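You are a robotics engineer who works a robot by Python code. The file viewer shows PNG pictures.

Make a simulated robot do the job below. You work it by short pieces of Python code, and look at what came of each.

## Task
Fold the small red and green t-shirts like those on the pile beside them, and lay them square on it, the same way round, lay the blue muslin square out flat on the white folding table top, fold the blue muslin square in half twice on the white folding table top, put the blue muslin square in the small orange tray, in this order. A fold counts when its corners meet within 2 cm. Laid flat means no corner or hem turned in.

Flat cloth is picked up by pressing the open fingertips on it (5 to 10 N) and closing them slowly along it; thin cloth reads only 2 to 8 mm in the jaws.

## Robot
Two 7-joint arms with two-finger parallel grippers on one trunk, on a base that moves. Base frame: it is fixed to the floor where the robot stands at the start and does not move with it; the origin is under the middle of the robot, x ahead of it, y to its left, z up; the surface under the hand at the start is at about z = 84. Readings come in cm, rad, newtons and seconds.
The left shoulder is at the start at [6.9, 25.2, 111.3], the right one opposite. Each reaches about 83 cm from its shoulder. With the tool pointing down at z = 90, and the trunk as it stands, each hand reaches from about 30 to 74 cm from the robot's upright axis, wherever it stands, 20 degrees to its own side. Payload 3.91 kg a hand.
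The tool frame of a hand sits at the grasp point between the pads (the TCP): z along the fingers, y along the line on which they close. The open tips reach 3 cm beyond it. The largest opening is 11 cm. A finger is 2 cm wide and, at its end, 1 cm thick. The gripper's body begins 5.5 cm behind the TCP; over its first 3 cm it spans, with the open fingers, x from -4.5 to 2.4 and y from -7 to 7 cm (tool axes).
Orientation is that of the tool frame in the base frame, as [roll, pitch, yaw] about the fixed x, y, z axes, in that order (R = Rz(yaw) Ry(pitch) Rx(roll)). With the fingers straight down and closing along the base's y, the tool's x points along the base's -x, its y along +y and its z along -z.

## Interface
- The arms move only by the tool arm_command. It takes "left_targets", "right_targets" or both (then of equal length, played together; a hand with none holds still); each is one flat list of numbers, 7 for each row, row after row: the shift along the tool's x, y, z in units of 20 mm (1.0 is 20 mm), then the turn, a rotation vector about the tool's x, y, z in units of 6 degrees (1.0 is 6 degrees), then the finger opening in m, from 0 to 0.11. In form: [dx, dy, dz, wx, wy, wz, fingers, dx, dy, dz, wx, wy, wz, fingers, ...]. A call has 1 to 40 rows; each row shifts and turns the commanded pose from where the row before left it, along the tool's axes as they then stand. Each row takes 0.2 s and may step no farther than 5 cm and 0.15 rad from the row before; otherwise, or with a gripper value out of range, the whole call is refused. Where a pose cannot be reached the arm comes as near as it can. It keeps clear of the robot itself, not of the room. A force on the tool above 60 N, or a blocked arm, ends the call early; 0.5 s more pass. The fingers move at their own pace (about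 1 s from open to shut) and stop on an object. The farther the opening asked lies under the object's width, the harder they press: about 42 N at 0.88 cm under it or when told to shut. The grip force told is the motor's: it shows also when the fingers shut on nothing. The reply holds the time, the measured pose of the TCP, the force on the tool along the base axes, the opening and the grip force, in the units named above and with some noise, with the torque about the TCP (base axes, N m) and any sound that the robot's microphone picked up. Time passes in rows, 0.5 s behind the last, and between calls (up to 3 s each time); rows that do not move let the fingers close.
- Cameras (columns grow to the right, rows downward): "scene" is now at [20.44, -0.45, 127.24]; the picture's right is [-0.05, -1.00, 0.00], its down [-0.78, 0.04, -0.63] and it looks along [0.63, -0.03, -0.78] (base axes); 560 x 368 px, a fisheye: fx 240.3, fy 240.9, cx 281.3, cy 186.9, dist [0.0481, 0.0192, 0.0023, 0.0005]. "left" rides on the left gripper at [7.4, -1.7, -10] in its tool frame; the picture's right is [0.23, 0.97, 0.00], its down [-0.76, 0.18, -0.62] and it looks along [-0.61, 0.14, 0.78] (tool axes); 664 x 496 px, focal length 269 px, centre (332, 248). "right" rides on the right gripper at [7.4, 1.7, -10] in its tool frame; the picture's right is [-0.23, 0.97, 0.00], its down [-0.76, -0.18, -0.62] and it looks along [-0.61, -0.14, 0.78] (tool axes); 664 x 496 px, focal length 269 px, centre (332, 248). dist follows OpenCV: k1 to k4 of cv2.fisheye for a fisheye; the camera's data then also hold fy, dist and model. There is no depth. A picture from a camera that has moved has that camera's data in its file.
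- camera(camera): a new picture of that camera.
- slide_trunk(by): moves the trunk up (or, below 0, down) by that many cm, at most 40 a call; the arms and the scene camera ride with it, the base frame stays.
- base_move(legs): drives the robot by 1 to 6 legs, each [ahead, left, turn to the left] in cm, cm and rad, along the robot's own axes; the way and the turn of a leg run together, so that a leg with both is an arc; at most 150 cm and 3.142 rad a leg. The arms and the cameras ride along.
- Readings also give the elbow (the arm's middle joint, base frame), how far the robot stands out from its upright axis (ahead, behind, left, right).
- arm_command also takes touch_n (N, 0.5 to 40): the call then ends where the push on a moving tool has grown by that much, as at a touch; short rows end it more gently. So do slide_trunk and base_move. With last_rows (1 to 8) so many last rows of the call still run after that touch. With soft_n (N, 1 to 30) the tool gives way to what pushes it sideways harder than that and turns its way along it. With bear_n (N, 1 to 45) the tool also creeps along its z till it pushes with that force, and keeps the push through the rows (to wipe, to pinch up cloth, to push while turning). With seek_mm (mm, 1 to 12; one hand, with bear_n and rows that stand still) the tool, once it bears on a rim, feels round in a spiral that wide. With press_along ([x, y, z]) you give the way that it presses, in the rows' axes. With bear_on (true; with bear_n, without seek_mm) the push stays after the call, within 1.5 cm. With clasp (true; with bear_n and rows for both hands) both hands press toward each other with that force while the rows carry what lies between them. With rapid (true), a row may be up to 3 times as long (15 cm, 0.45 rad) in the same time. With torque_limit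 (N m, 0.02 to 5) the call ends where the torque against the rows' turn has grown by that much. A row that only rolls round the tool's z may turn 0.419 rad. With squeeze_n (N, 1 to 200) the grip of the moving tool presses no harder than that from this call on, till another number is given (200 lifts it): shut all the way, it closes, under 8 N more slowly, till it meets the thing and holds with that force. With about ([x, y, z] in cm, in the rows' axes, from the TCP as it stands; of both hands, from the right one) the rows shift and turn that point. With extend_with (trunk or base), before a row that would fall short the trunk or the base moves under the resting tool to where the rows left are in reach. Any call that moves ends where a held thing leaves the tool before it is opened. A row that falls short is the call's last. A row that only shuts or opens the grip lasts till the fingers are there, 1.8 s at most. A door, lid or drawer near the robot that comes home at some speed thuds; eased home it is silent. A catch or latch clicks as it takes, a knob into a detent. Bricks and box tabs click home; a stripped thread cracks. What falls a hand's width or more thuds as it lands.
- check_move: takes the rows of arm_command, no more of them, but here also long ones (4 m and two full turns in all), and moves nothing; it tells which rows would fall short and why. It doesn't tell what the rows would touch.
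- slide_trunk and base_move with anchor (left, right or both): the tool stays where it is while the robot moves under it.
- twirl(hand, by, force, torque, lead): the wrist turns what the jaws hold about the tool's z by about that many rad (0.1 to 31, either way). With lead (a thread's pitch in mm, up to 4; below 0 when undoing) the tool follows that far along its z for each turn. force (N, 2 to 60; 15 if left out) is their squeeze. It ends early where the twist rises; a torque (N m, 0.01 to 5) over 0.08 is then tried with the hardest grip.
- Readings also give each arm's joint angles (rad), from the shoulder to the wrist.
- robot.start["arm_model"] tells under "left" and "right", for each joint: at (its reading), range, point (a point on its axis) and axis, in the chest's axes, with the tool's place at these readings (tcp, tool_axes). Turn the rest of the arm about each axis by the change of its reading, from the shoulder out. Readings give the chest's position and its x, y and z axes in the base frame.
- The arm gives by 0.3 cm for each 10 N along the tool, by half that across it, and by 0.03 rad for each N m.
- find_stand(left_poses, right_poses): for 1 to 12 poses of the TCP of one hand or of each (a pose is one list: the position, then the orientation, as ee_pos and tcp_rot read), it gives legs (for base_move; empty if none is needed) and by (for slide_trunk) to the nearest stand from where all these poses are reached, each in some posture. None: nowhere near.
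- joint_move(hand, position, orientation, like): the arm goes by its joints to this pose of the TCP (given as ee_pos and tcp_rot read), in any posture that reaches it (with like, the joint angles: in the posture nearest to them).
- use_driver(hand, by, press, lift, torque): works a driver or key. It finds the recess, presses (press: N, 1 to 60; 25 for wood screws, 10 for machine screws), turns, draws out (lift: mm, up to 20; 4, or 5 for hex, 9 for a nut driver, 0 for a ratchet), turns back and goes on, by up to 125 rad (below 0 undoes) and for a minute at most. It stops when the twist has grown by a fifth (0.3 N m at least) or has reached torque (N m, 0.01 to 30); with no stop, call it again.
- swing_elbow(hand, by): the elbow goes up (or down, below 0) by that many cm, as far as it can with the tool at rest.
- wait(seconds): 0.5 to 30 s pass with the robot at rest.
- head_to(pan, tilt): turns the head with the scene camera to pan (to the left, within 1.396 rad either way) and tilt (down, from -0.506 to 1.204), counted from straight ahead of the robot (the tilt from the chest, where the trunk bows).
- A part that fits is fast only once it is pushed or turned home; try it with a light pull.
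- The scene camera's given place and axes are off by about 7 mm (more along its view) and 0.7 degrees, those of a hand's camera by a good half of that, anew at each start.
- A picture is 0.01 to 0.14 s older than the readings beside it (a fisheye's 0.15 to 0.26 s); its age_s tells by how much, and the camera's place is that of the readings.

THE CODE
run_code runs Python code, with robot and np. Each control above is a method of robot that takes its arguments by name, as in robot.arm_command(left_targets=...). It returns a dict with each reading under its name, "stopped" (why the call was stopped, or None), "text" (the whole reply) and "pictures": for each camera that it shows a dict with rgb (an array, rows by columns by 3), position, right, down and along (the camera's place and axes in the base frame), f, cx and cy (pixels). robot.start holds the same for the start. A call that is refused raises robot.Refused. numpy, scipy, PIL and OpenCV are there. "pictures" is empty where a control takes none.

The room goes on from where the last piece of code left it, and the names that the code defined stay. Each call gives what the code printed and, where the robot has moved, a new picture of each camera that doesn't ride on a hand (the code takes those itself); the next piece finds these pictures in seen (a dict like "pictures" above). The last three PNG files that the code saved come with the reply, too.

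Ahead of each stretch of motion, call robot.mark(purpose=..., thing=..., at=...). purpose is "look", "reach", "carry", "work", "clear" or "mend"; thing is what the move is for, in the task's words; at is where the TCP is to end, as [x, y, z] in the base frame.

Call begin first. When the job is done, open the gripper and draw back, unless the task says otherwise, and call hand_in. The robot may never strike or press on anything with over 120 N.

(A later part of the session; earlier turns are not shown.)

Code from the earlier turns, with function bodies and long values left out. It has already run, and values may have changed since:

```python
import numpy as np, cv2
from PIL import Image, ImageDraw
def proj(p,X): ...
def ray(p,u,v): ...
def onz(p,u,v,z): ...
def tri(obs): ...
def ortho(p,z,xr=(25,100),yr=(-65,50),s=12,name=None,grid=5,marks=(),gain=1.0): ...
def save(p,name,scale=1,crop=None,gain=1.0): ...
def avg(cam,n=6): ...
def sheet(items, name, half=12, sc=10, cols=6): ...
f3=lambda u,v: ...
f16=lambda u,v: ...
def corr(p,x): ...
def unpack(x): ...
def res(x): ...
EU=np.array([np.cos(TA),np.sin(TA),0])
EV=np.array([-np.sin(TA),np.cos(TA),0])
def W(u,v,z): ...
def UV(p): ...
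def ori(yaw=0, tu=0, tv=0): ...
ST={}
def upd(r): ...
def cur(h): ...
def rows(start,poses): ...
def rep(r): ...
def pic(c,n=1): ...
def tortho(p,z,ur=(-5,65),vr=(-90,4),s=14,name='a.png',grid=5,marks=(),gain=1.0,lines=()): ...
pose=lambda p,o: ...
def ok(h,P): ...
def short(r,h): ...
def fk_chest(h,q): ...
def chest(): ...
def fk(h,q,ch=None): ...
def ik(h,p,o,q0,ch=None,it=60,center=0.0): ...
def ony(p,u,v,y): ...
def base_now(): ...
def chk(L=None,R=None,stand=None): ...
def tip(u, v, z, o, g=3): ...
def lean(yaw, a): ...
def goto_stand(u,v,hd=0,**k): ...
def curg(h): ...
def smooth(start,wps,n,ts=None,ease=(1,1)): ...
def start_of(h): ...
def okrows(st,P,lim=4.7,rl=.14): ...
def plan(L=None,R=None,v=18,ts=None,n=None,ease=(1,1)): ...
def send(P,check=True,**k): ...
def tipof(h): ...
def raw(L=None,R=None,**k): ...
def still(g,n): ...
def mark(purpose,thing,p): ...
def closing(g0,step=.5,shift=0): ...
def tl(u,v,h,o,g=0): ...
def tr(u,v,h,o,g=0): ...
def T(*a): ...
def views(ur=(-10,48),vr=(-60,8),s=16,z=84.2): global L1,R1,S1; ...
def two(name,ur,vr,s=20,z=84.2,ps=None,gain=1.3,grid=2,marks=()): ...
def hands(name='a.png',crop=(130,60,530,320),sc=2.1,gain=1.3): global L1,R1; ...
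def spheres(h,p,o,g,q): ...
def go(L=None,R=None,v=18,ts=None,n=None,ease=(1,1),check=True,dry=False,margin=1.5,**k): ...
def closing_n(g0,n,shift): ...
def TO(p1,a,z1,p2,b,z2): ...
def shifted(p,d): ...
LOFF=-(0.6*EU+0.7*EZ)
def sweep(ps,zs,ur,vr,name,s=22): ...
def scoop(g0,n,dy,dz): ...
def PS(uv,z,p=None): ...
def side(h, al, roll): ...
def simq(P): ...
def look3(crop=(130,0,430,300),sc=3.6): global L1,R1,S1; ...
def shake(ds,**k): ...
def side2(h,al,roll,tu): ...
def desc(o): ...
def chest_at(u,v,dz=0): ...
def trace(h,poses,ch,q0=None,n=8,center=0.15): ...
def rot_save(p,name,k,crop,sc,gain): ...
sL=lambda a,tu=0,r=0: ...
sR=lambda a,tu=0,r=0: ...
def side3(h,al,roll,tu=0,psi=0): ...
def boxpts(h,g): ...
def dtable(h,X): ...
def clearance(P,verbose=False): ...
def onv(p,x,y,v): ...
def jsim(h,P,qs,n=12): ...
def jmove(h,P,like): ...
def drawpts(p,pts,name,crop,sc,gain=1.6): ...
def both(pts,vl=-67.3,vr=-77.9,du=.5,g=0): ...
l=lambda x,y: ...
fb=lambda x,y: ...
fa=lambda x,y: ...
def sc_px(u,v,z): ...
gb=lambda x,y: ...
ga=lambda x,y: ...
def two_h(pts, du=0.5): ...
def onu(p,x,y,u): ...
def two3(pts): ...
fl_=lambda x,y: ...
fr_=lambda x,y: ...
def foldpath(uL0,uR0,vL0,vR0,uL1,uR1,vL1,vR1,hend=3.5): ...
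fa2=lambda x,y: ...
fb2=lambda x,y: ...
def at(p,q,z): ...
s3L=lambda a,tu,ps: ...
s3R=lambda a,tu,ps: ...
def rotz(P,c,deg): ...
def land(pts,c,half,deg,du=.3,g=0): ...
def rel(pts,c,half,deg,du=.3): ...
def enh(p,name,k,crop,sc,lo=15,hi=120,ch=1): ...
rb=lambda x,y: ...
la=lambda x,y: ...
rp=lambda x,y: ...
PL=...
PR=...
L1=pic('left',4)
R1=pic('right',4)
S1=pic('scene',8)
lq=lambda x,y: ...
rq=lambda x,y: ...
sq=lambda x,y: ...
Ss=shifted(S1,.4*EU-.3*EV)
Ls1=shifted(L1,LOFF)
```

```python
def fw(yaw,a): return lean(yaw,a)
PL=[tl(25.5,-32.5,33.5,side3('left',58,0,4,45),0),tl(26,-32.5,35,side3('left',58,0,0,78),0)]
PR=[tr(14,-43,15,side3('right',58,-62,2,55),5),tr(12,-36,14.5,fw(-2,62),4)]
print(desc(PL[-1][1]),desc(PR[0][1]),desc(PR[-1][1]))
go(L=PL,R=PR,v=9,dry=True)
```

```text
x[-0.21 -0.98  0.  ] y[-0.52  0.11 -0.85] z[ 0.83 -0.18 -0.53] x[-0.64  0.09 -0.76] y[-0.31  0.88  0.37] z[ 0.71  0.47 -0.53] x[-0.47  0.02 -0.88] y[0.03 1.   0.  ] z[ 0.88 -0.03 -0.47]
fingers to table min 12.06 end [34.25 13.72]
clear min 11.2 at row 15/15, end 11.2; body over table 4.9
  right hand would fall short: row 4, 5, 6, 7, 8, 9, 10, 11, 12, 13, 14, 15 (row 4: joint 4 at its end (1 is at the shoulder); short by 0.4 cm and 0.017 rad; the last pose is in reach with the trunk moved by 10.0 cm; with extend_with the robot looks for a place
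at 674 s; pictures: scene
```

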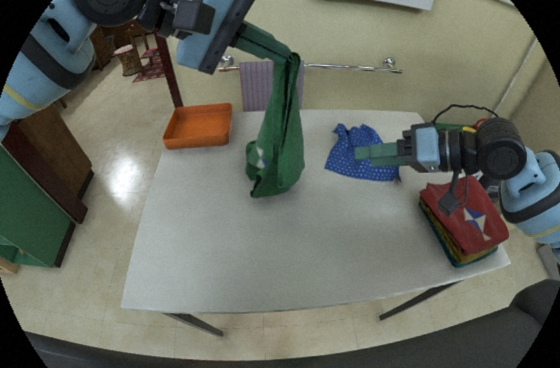

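```python
mark('work','small green t-shirt: turn its free hem corner toward me',PL[-1])
go(L=PL,ts=[1.4,2.8],n=14)
robot.wait(seconds=1.0)
L1=pic('left',3);R1=pic('right',4);S1=pic('scene',6)
save(S1,'s.png',5,crop=(200,30,380,240),gain=1.7)
rot_save(R1,'b.png',90,(100,0,660,340),2.0,1.7)
rot_save(L1,'a.png',-90,(150,30,660,330),2.2,2.0)
```

```text
fingers to table min 30.74 end [34.25]
clear min 17.7 at row 14/14, end 17.7; body over table 25.7
t=677.6 stop=None
 l pos [ 55.45   8.42 121.18] uv [ 23.57 -31.9 ] F [-0.3 -1.3 -0.9] open 0.17 grip 42 elbow [ 37.8   40.99 126.02]
 r pos [ 52.71  -8.96 100.43] uv [ 19.6  -49.04] F [-0.4 -1.1 -0.6] open 6.10 grip 0 elbow [ 26.19 -45.4  101.6 ]
 base [3.45, 8.2, 0.064] chest [8.7, 8.35, 112.26]
 rows 14
at 679 s; pictures: scene, s.png, b.png, a.png
```

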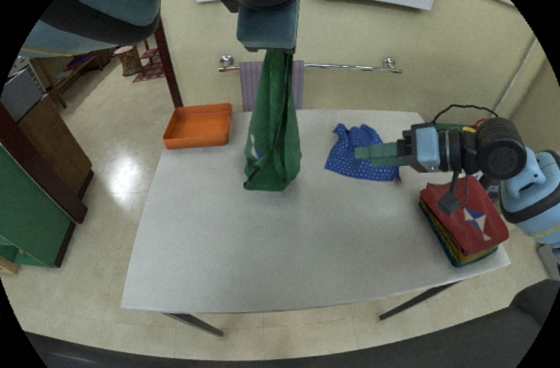

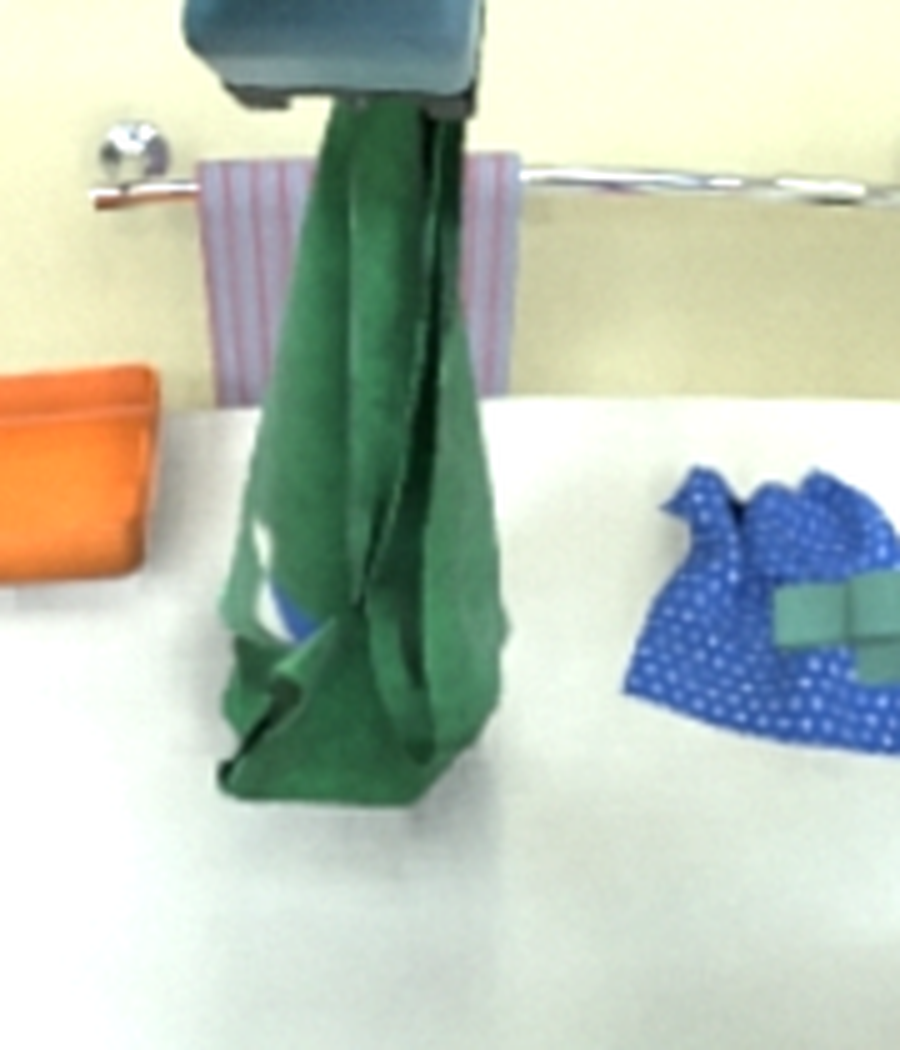

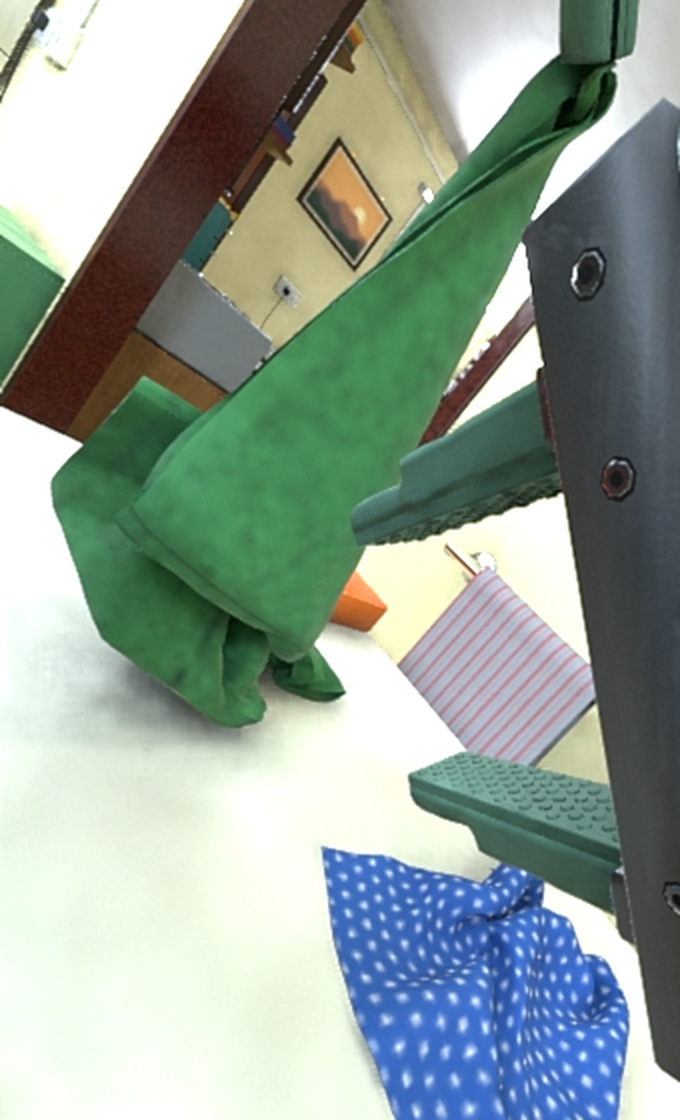

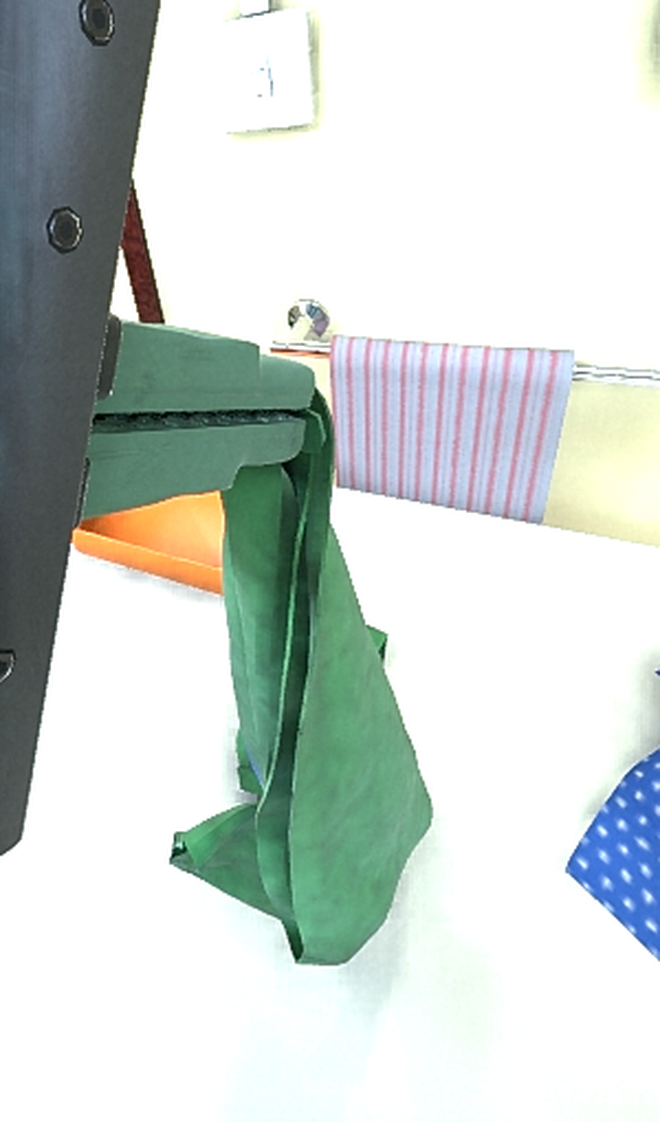

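```python
L1=pic('left',4);R1=pic('right',4);S1=pic('scene',8)
enh(L1,'a.png',-90,(470,110,620,280),6,15,135)
enh(R1,'b.png',90,(290,0,480,190),5,15,135)
enh(S1,'s.png',0,(235,130,310,200),12,15,110)
```

```text
at 679 s; pictures: a.png, b.png, s.png
```

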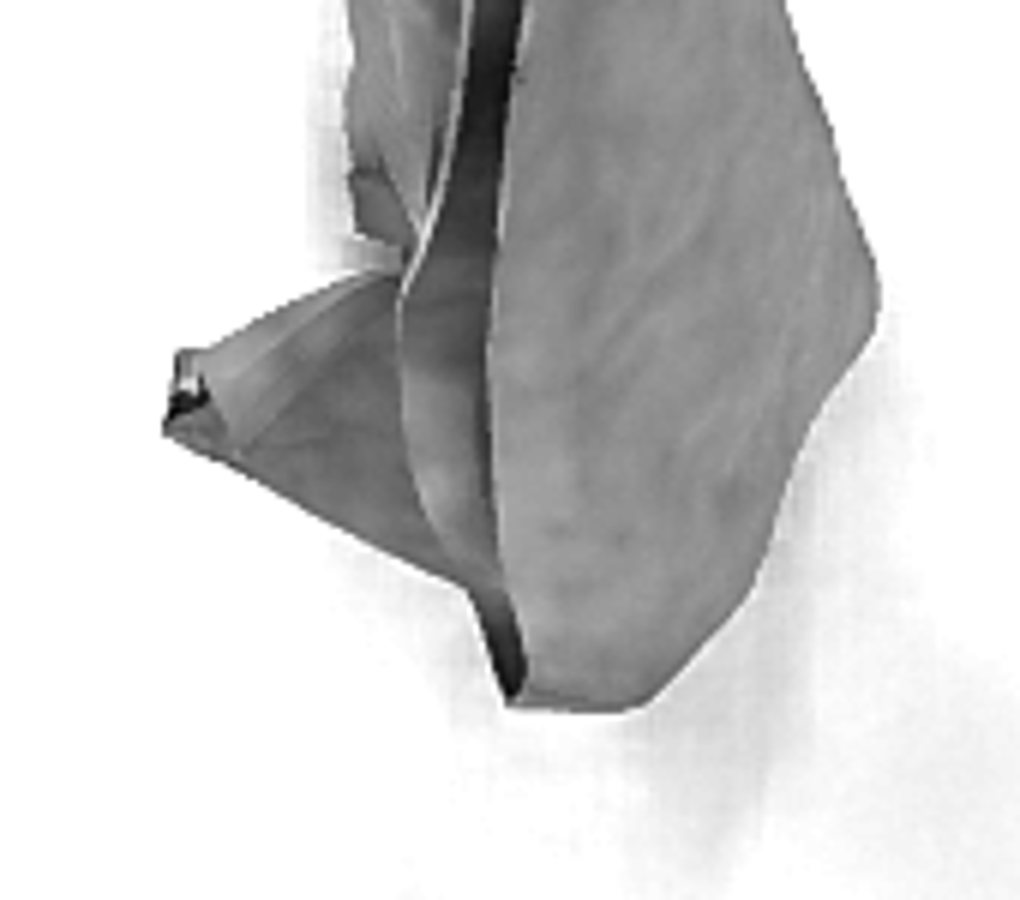

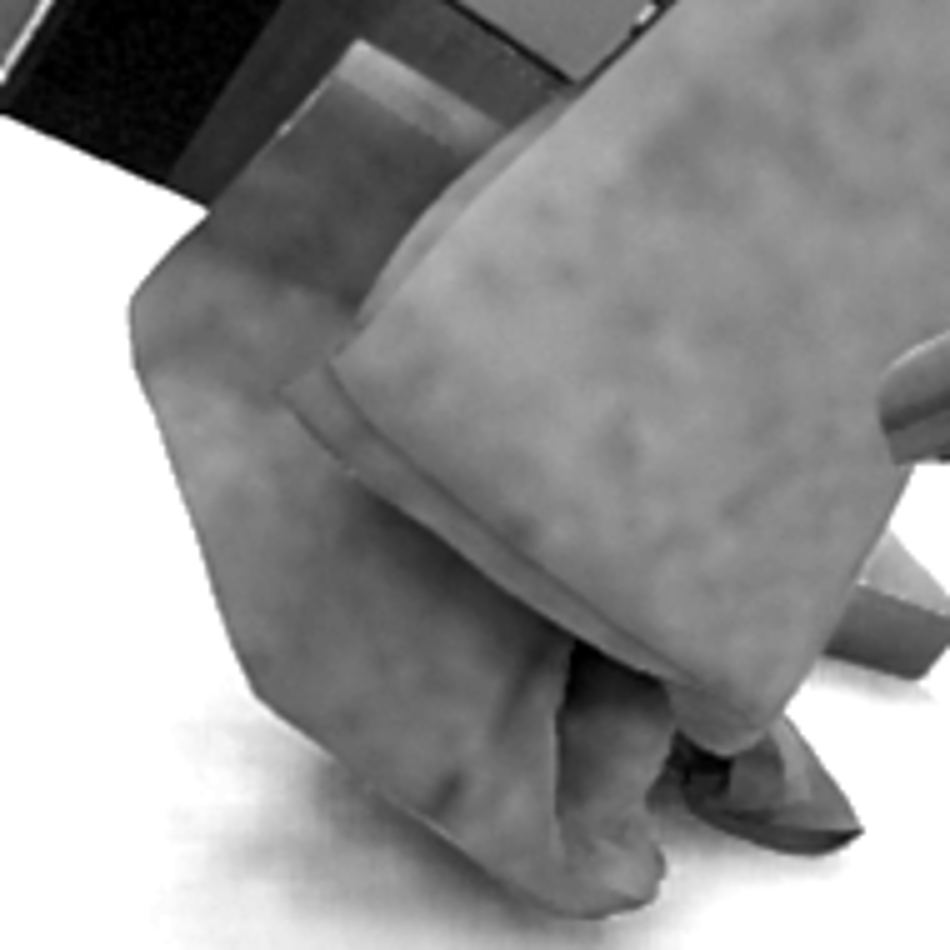

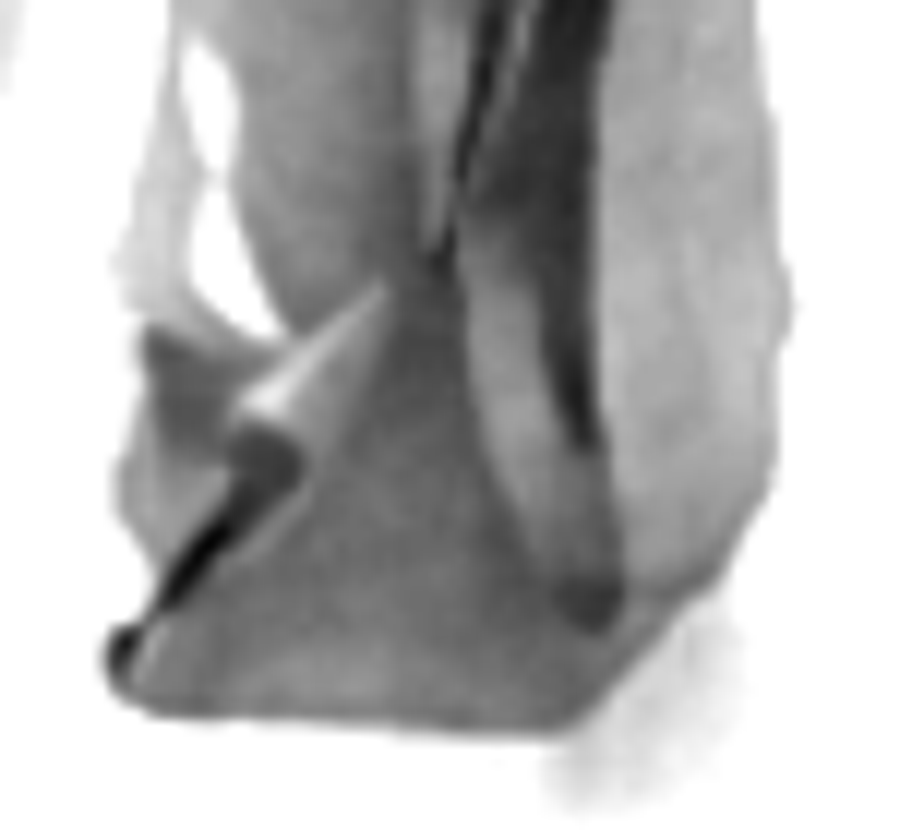

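```python
lq=lambda x,y:(470+y/6,110+(1020-x)/6); rq=lambda x,y:(290+(950-y)/5,x/5); sq=lambda x,y:(235+x/12,130+y/12)
Ss=shifted(S1,.4*EU-.3*EV);Ls1=shifted(L1,LOFF)
print('corner',T((Ls1,*lq(507,704)),(R1,*rq(281,392))),T((Ss,*sq(597,637)),(R1,*rq(281,392))))
print('outer',T((Ls1,*lq(528,692)),(R1,*rq(330,363))))
print('seam2',T((Ls1,*lq(640,708)),(R1,*rq(405,468))))
print('seam3',T((Ls1,*lq(750,592)),(R1,*rq(560,585))))
print('fold',T((Ls1,*lq(878,300)),(R1,*rq(730,752))))
print('inner',T((Ls1,*lq(402,400)),(Ss,*sq(475,400))))
print('cuff top',T((Ls1,*lq(225,440)),(R1,*rq(360,42))))
print('sl low',T((Ss,*sq(565,735)),(R1,*rq(255,690))))
```

```text
corner (array([ 20.44, -32.76,  93.27]), array([0.02, 0.02])) (array([ 20.31, -33.08,  93.48]), array([0.1, 0.1]))
outer (array([ 20.54, -33.13,  94.18]), array([0.01, 0.01]))
seam2 (array([ 21.27, -34.7 ,  93.66]), array([0.09, 0.09]))
seam3 (array([ 23.6 , -35.96,  93.11]), array([0.24, 0.24]))
fold (array([ 29.22, -36.87,  90.86]), array([0.18, 0.18]))
inner (array([ 22.29, -31.04,  97.06]), array([0.39, 0.39]))
cuff top (array([ 20.75, -28.55,  97.75]), array([0.09, 0.09]))
sl low (array([ 22.9 , -32.89,  87.71]), array([0.14, 0.14]))
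at 679 s; pictures: none, as the robot has not moved
```

```python
C=np.array([20.44,-32.76]);hd=np.radians(-25);dv=np.array([np.cos(hd),np.sin(hd)]);rt=np.array([np.sin(hd),-np.cos(hd)])
oC=fw(-25,60)
def cp(d,lat,h,g): p=C+d*dv+lat*rt;return tr(p[0],p[1],h,oC,g)
PR=[tr(18.5,-42.5,16,fw(35,42),5.5),tr(16.2,-35,15.5,fw(0,48),5),cp(-2.5,.4,13.6,4.4)]
go(R=PR,v=8,dry=True)
print(desc(cur('right')[1]),desc(PR[0][1]))
```

```text
fingers to table min 12.23 end [12.83]
clear min 3.8 at row 21/21, end 3.8; body over table 10.5
  every row is in reach
x[-0.82  0.1  -0.56] y[-0.33  0.72  0.61] z[ 0.46  0.69 -0.56] x[-0.61 -0.43 -0.67] y[-0.57  0.82 -0.  ] z[ 0.55  0.38 -0.74]
at 679 s; pictures: scene
```

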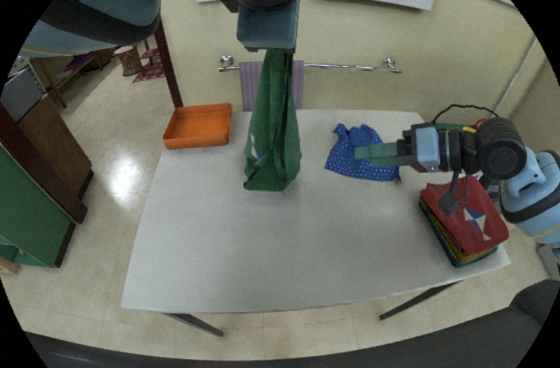

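```python
oC=fw(-25,67)
PR=[tr(18.5,-42.5,15,fw(35,46),5.5),tr(16.2,-35,14,fw(0,56),5),cp(-2.5,.4,12.9,4.4)]
mark('reach','small green t-shirt: second hem corner',cp(2.3,.4,10.9,0))
go(R=PR,v=8)
L1=pic('left',3);R1=pic('right',4)
rot_save(R1,'b.png',180,(140,20,540,340),2.6,2.0)
rot_save(L1,'a.png',-90,(430,80,660,330),4,1.8)
```

```text
fingers to table min 12.08 end [12.08]
clear min 3.1 at row 21/21, end 3.1; body over table 7.8
NOT SENT: right hand would fall short: row 10, 11, 12, 13, 14, 15, 16, 17 (row 10: joint 4 at its end (1 is at the shoulder); short by 0.6 cm and 0.035 rad; the last pose is in reach with the trunk moved by -5.0 cm; with extend_with the robot looks for a place from which the rows are in reach)
Traceback (most recent call last):
  File "code245", line 4, in <module>
    go(R=PR,v=8)
    ~~^^^^^^^^^^
Exception: reach
at 679 s; pictures: scene
```

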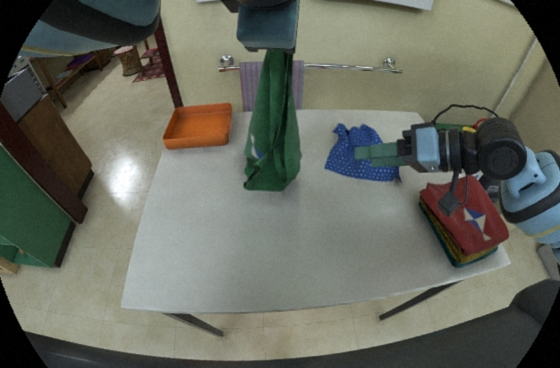

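```python
oC=fw(-22,58)
PR=[tr(18.5,-42.5,16,fw(35,42),5.5),tr(16.5,-35.3,15.3,fw(2,47),5),cp(-2.3,.5,13.6,4.4)]
go(R=PR,v=8)
L1=pic('left',3);R1=pic('right',4)
rot_save(R1,'b.png',180,(140,20,540,340),2.6,2.0)
rot_save(L1,'a.png',-90,(430,80,660,330),4,1.8)
```

```text
fingers to table min 12.23 end [12.85]
clear min 4.5 at row 21/21, end 4.5; body over table 11.1
t=683.2 stop=None
 l pos [ 55.43   8.4  121.19] uv [ 23.54 -31.92] F [-0.2 -1.4 -0.9] open 0.17 grip 42 elbow [ 37.81  41.   126.09]
 r pos [47.74  8.49 99.08] uv [ 15.88 -31.29] F [-0.5 -1.  -0.4] open 4.50 grip 0 elbow [ 44.5  -13.13 118.9 ]
 base [3.45, 8.19, 0.064] chest [8.65, 8.37, 112.4]
 rows 21
at 684 s; pictures: scene, b.png, a.png
```

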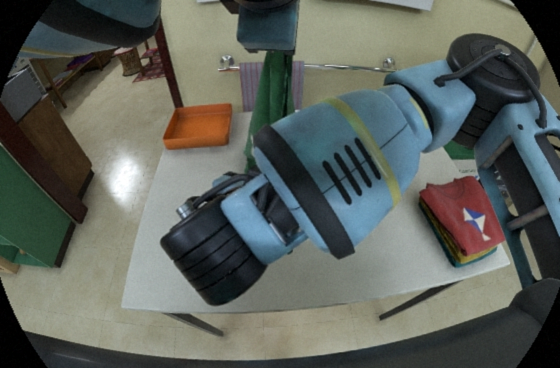

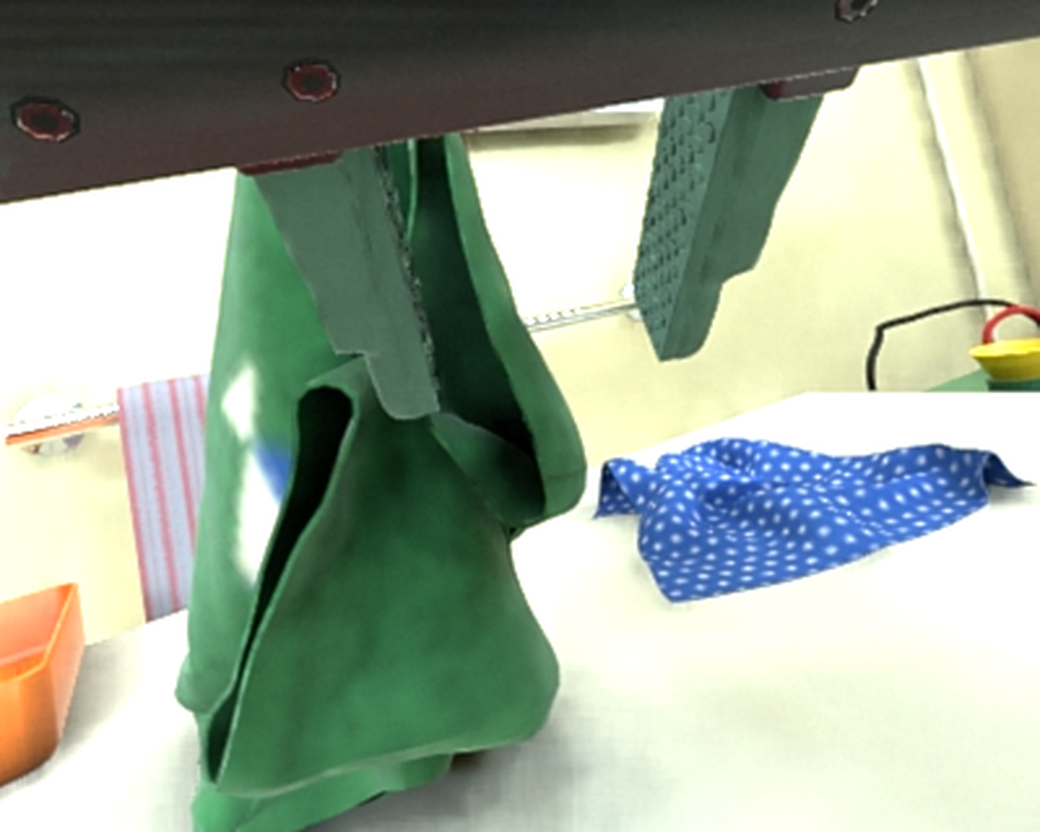

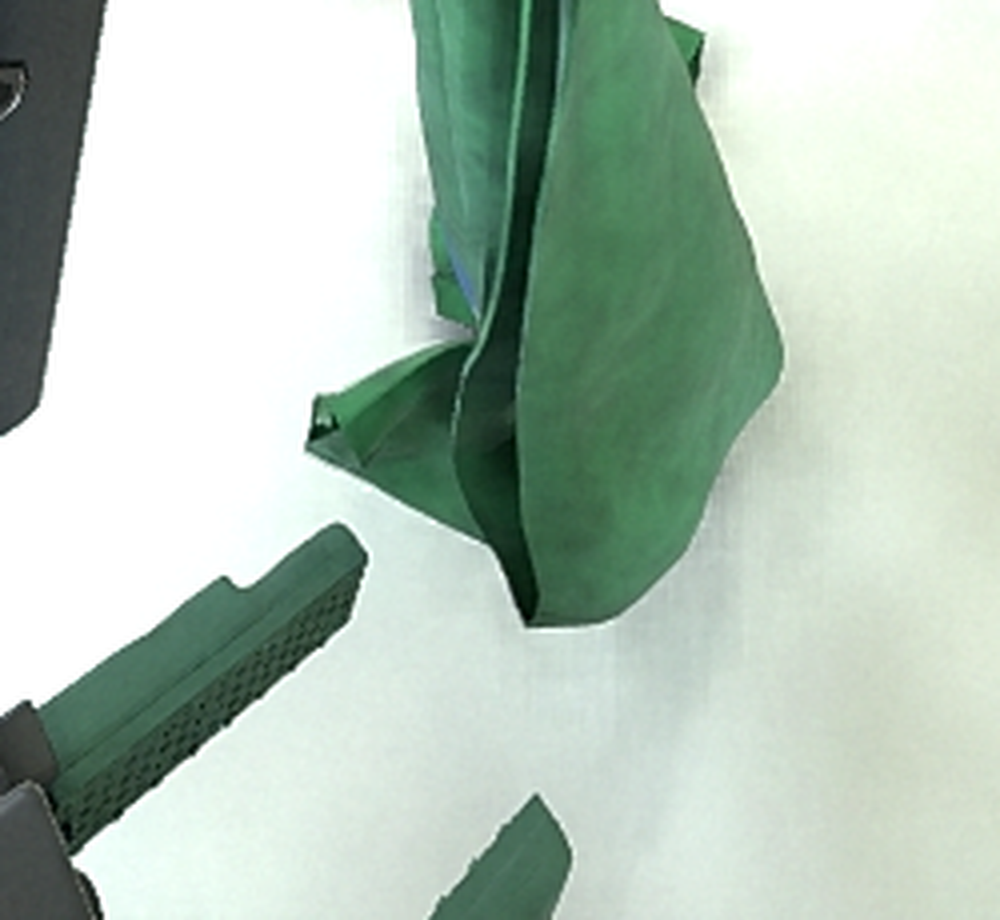

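```python
PR=[cp(-.3,.3,11.4,4.6),cp(2.1,.3,10.4,4.6)]
go(R=PR,v=4)
L1=pic('left',2);R1=pic('right',2)
rot_save(R1,'b.png',180,(140,20,540,340),2.6,2.0)
rot_save(L1,'a.png',-90,(430,80,660,330),4,1.8)
```

```text
fingers to table min 9.65 end [9.65]
clear min 4.4 at row 1/9, end 5.7; body over table 7.9
t=685.9 stop=None
 l pos [ 55.45   8.41 121.14] uv [ 23.56 -31.91] F [ 0.1 -1.5 -1.1] open 0.17 grip 41 elbow [ 37.8   40.97 126.  ]
 r pos [51.74  7.06 95.73] uv [ 19.77 -33.  ] F [-0.9 -1.  -0.8] open 4.50 grip 0 elbow [ 43.9 -13.7 121.1]
 base [3.45, 8.2, 0.064] chest [8.7, 8.33, 112.31]
 rows 9
at 686 s; pictures: scene, b.png, a.png
```

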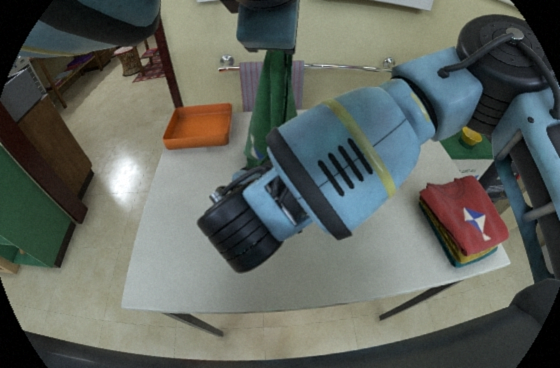

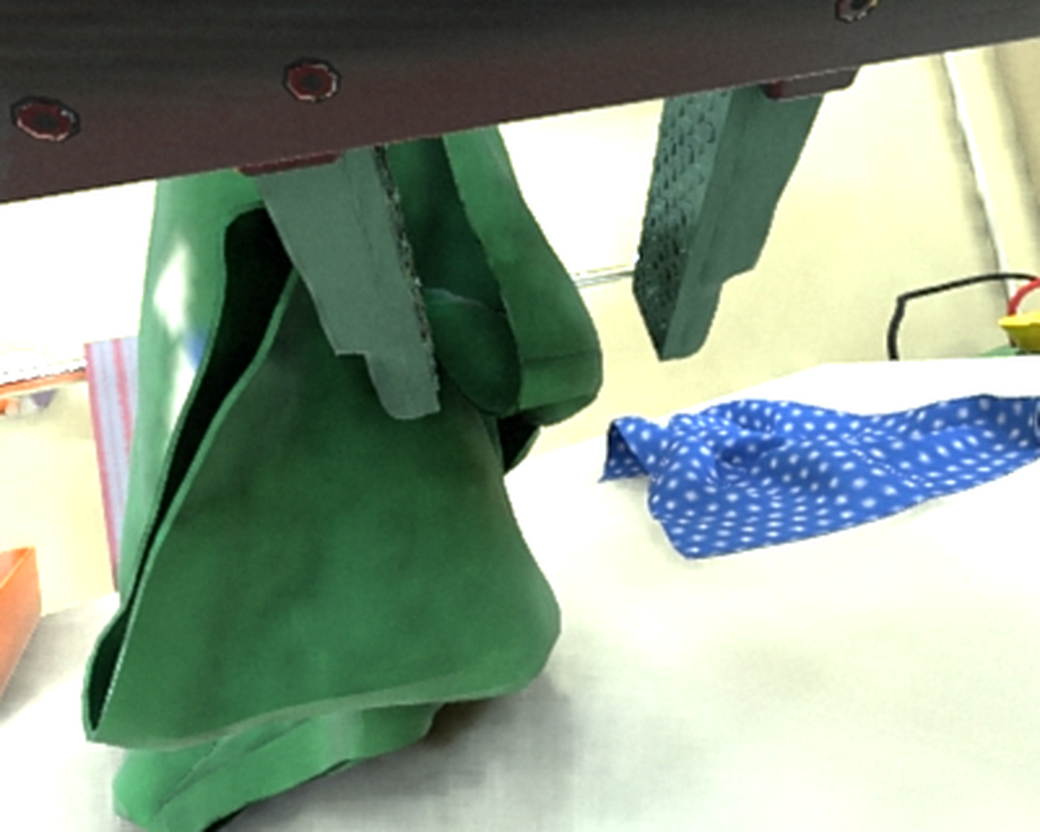

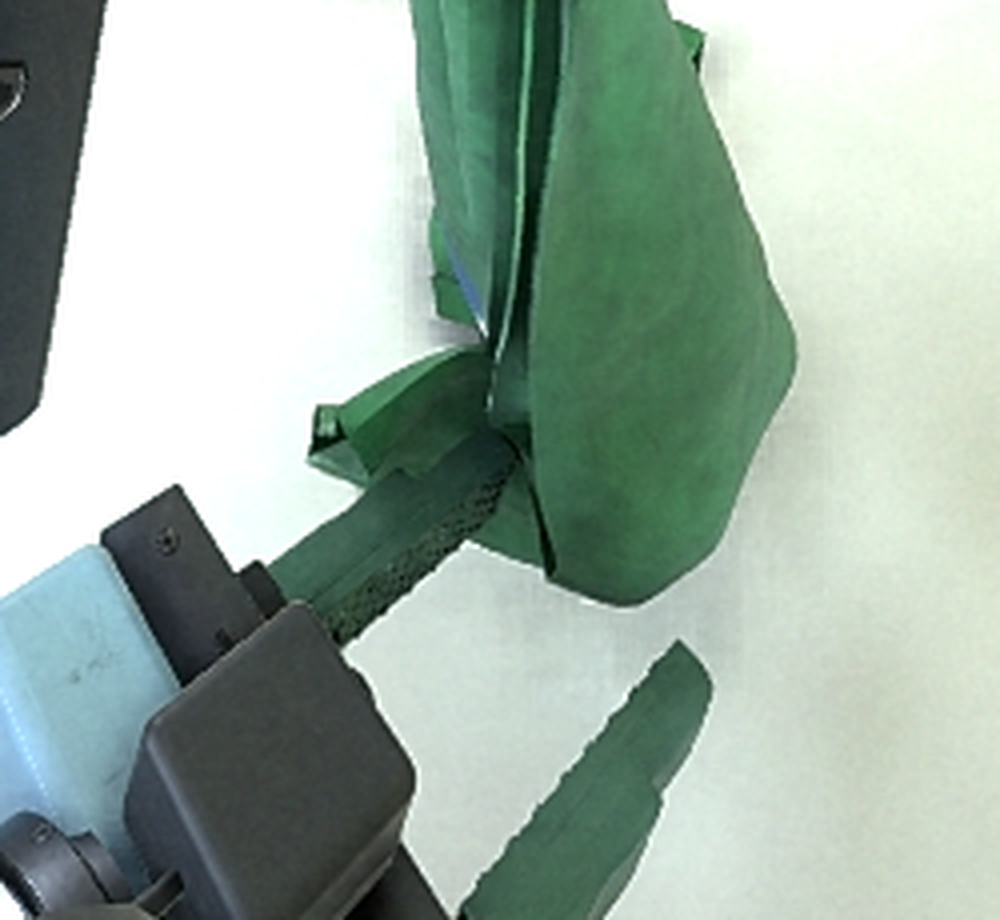

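```python
PR=[cp(1.5,-.6,10.0,4.8),cp(3.0,-.3,9.7,4.8)]
go(R=PR,v=2.5)
L1=pic('left',2);R1=pic('right',2)
rot_save(R1,'b.png',180,(140,20,540,340),2.6,2.0)
rot_save(L1,'a.png',-90,(430,80,660,330),4,1.8)
```

```text
fingers to table min 8.95 end [8.95]
clear min 4.3 at row 4/9, end 4.5; body over table 7.2
t=688.2 stop=None
 l pos [ 55.45   8.41 121.14] uv [ 23.56 -31.91] F [ 0.  -1.6 -1.1] open 0.17 grip 41 elbow [ 37.9   41.   125.98]
 r pos [52.93  7.39 95.11] uv [ 20.98 -32.75] F [-0.8 -0.8 -0.6] open 4.80 grip 0 elbow [ 44.11 -13.7  120.5 ]
 base [3.45, 8.2, 0.064] chest [8.69, 8.34, 112.31]
 rows 9
at 689 s; pictures: scene, b.png, a.png
```

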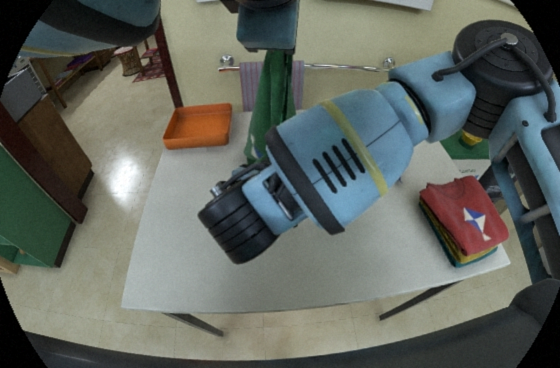

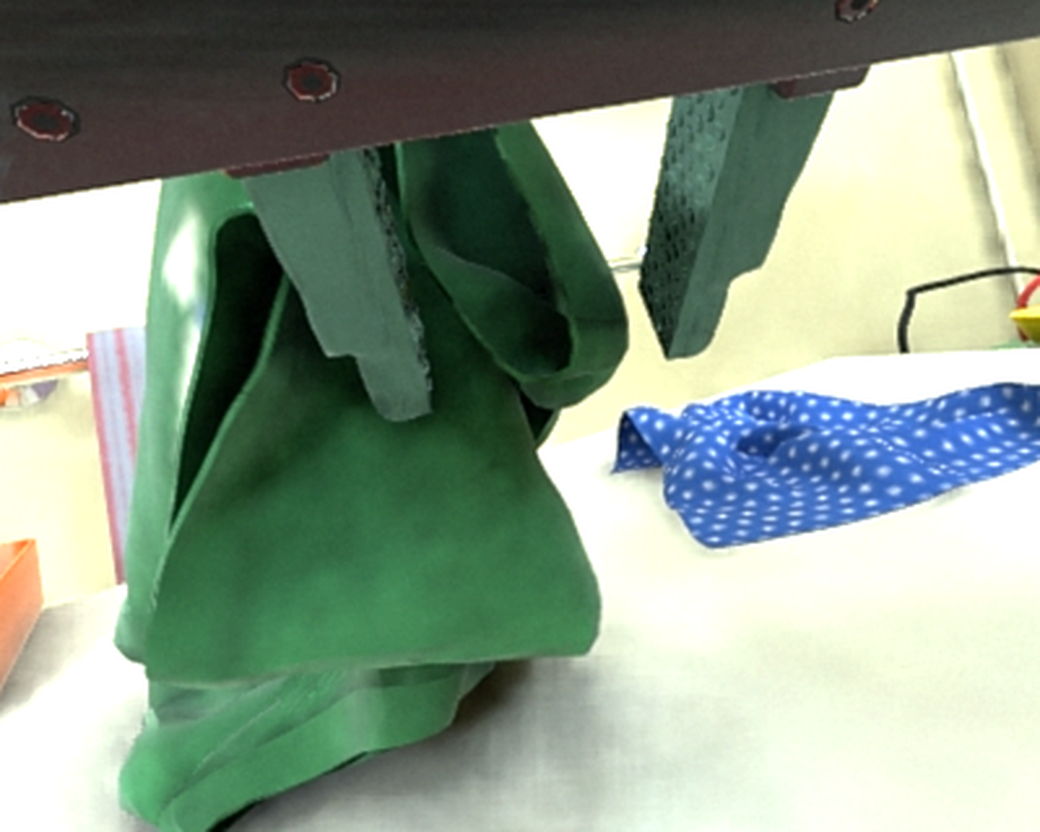

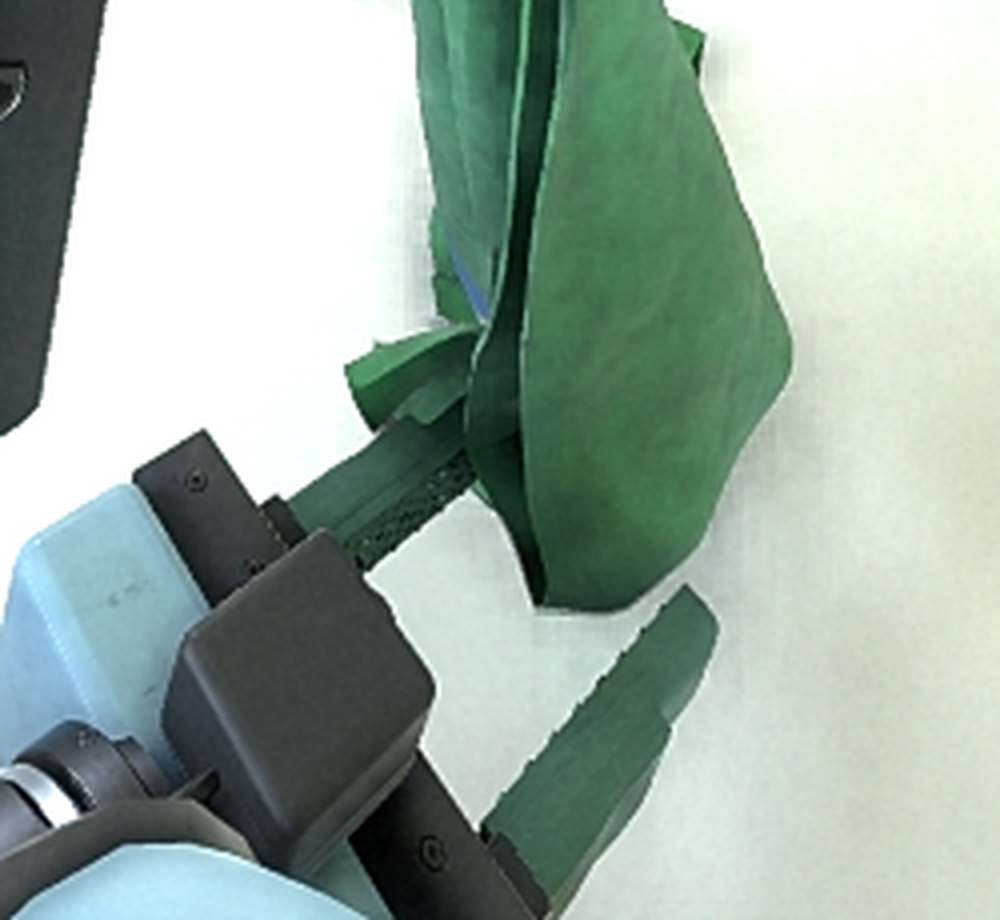

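```python
PR=[cp(2.7,.1,9.8,2.6),cp(2.6,.3,9.85,.7),cp(2.6,.3,9.85,0),cp(2.6,.3,9.85,0)]
go(R=PR,ts=[.6,1.2,1.5,2.0],n=10)
R1=pic('right',2);L1=pic('left',2)
rot_save(R1,'b.png',180,(140,20,540,340),2.6,2.0)
rot_save(L1,'a.png',-90,(430,80,660,330),4,1.8)
```

```text
fingers to table min 8.98 end [9.1]
clear min 4.6 at row 1/10, end 4.9; body over table 7.3
t=691.2 stop=None
 l pos [ 55.45   8.41 121.14] uv [ 23.56 -31.91] F [-0.1 -1.4 -1.3] open 0.17 grip 42 elbow [ 37.9   41.   125.98]
 r pos [52.3   6.94 95.18] uv [ 20.32 -33.16] F [-0.6 -0.7 -0.5] open 0.25 grip 42 elbow [ 43.99 -13.81 120.8 ]
 base [3.45, 8.2, 0.064] chest [8.7, 8.34, 112.29]
 rows 10
at 692 s; pictures: scene, b.png, a.png
```

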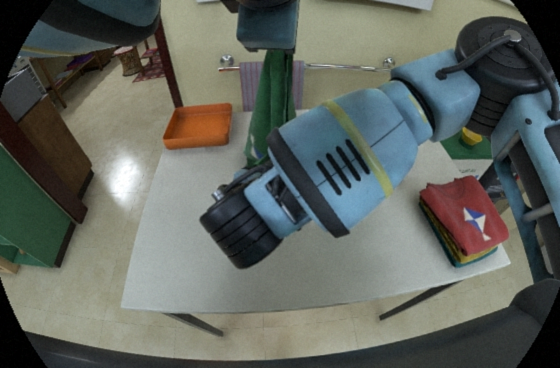

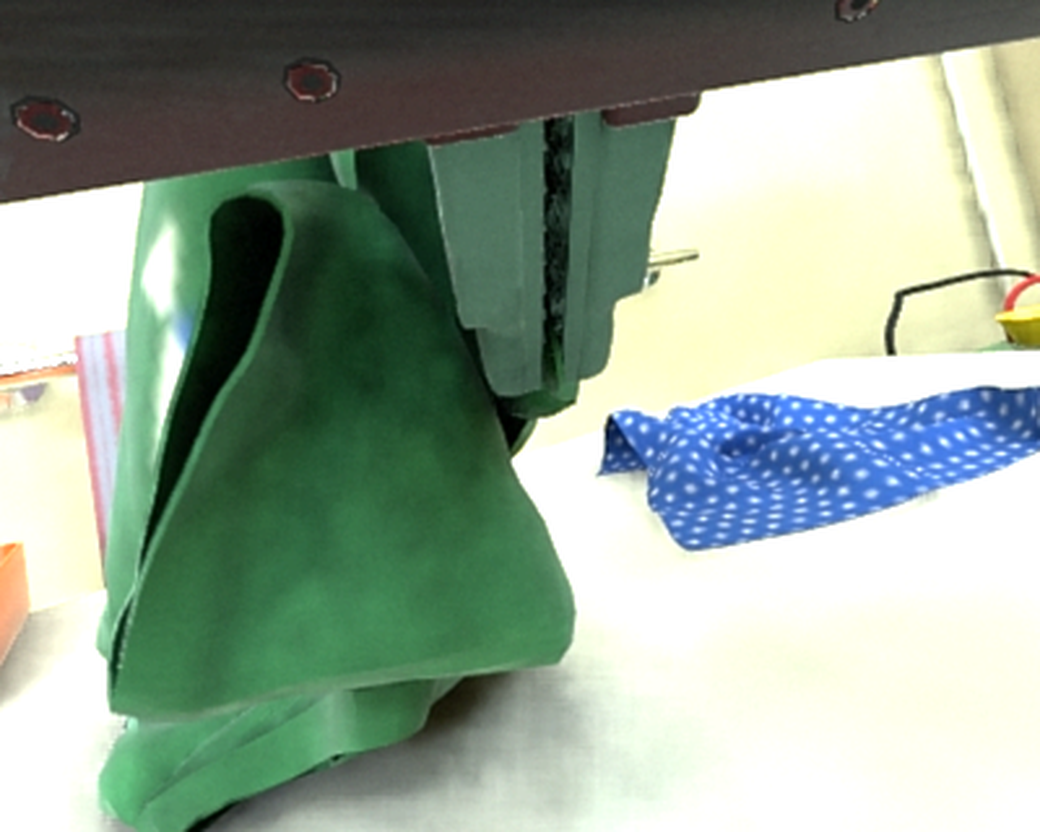

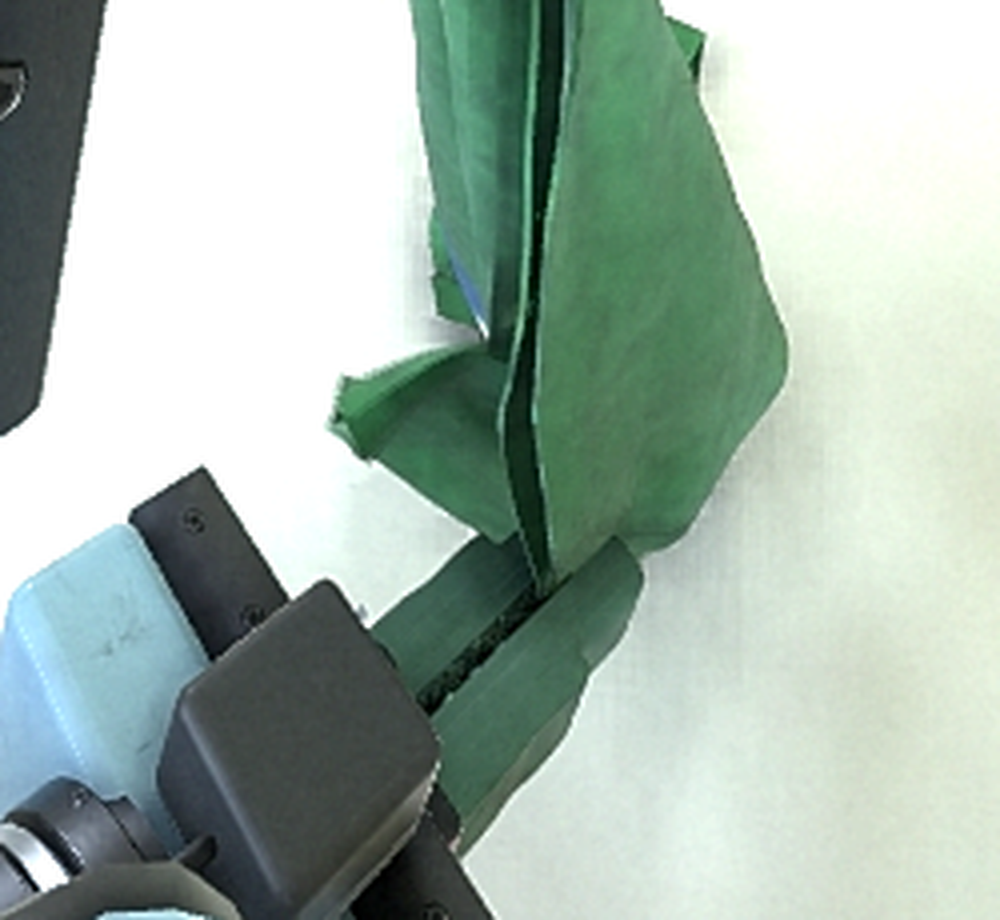

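```python
PL=[tl(25.8,-27.5,38.5,side3('left',58,14,0,58),0),tl(25.2,-21.5,42.5,side3('left',60,34,0,36),0),tl(24.6,-17.2,45,side3('left',62,55,0,16),0)]
PR=[tr(21.5,-41,19.5,fw(22,46),0),tr(22.5,-43.2,33,fw(62,34),0),tr(24,-42,45,fw(88,26),0)]
k=dict(L=PL,R=PR)
go(**k,v=11,dry=True)
```

```text
fingers to table min 9.36 end [43.87 44.66]
clear min 5.5 at row 1/23, end 23.5; body over table 7.8
  every row is in reach
at 692 s; pictures: scene
```

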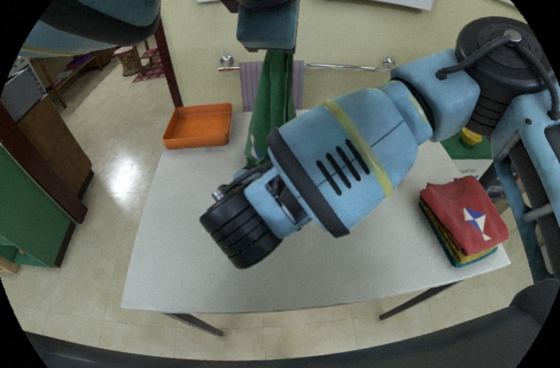

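```python
mark('work','small green t-shirt: open it out by its hem corners',PR[-1])
go(**k,v=11)
L1=pic('left',2);R1=pic('right',2);S1=pic('scene',4)
save(S1,'s.png',2.2,gain=1.3)
Image.fromarray(np.clip(np.hstack([L1['rgb'],R1['rgb']])*1.3,0,255).astype(np.uint8)).resize((1660,620),Image.LANCZOS).save('a.png')
```

```text
fingers to table min 9.36 end [43.87 44.66]
clear min 5.5 at row 1/23, end 23.5; body over table 7.8
t=697.0 stop=None
 l pos [ 54.54  25.69 130.84] uv [ 23.88 -14.61] F [ 0.5 -1.4 -0.7] open 0.17 grip 42 elbow [ 32.9   55.91 117.39]
 r pos [ 56.53  -2.96 131.51] uv [ 23.83 -43.33] F [-0.5 -0.9 -1. ] open 0.25 grip 42 elbow [ 37.6  -27.18 130.3 ]
 base [3.44, 8.19, 0.064] chest [8.66, 8.34, 112.36]
 rows 23
at 698 s; pictures: scene, s.png, a.png
```

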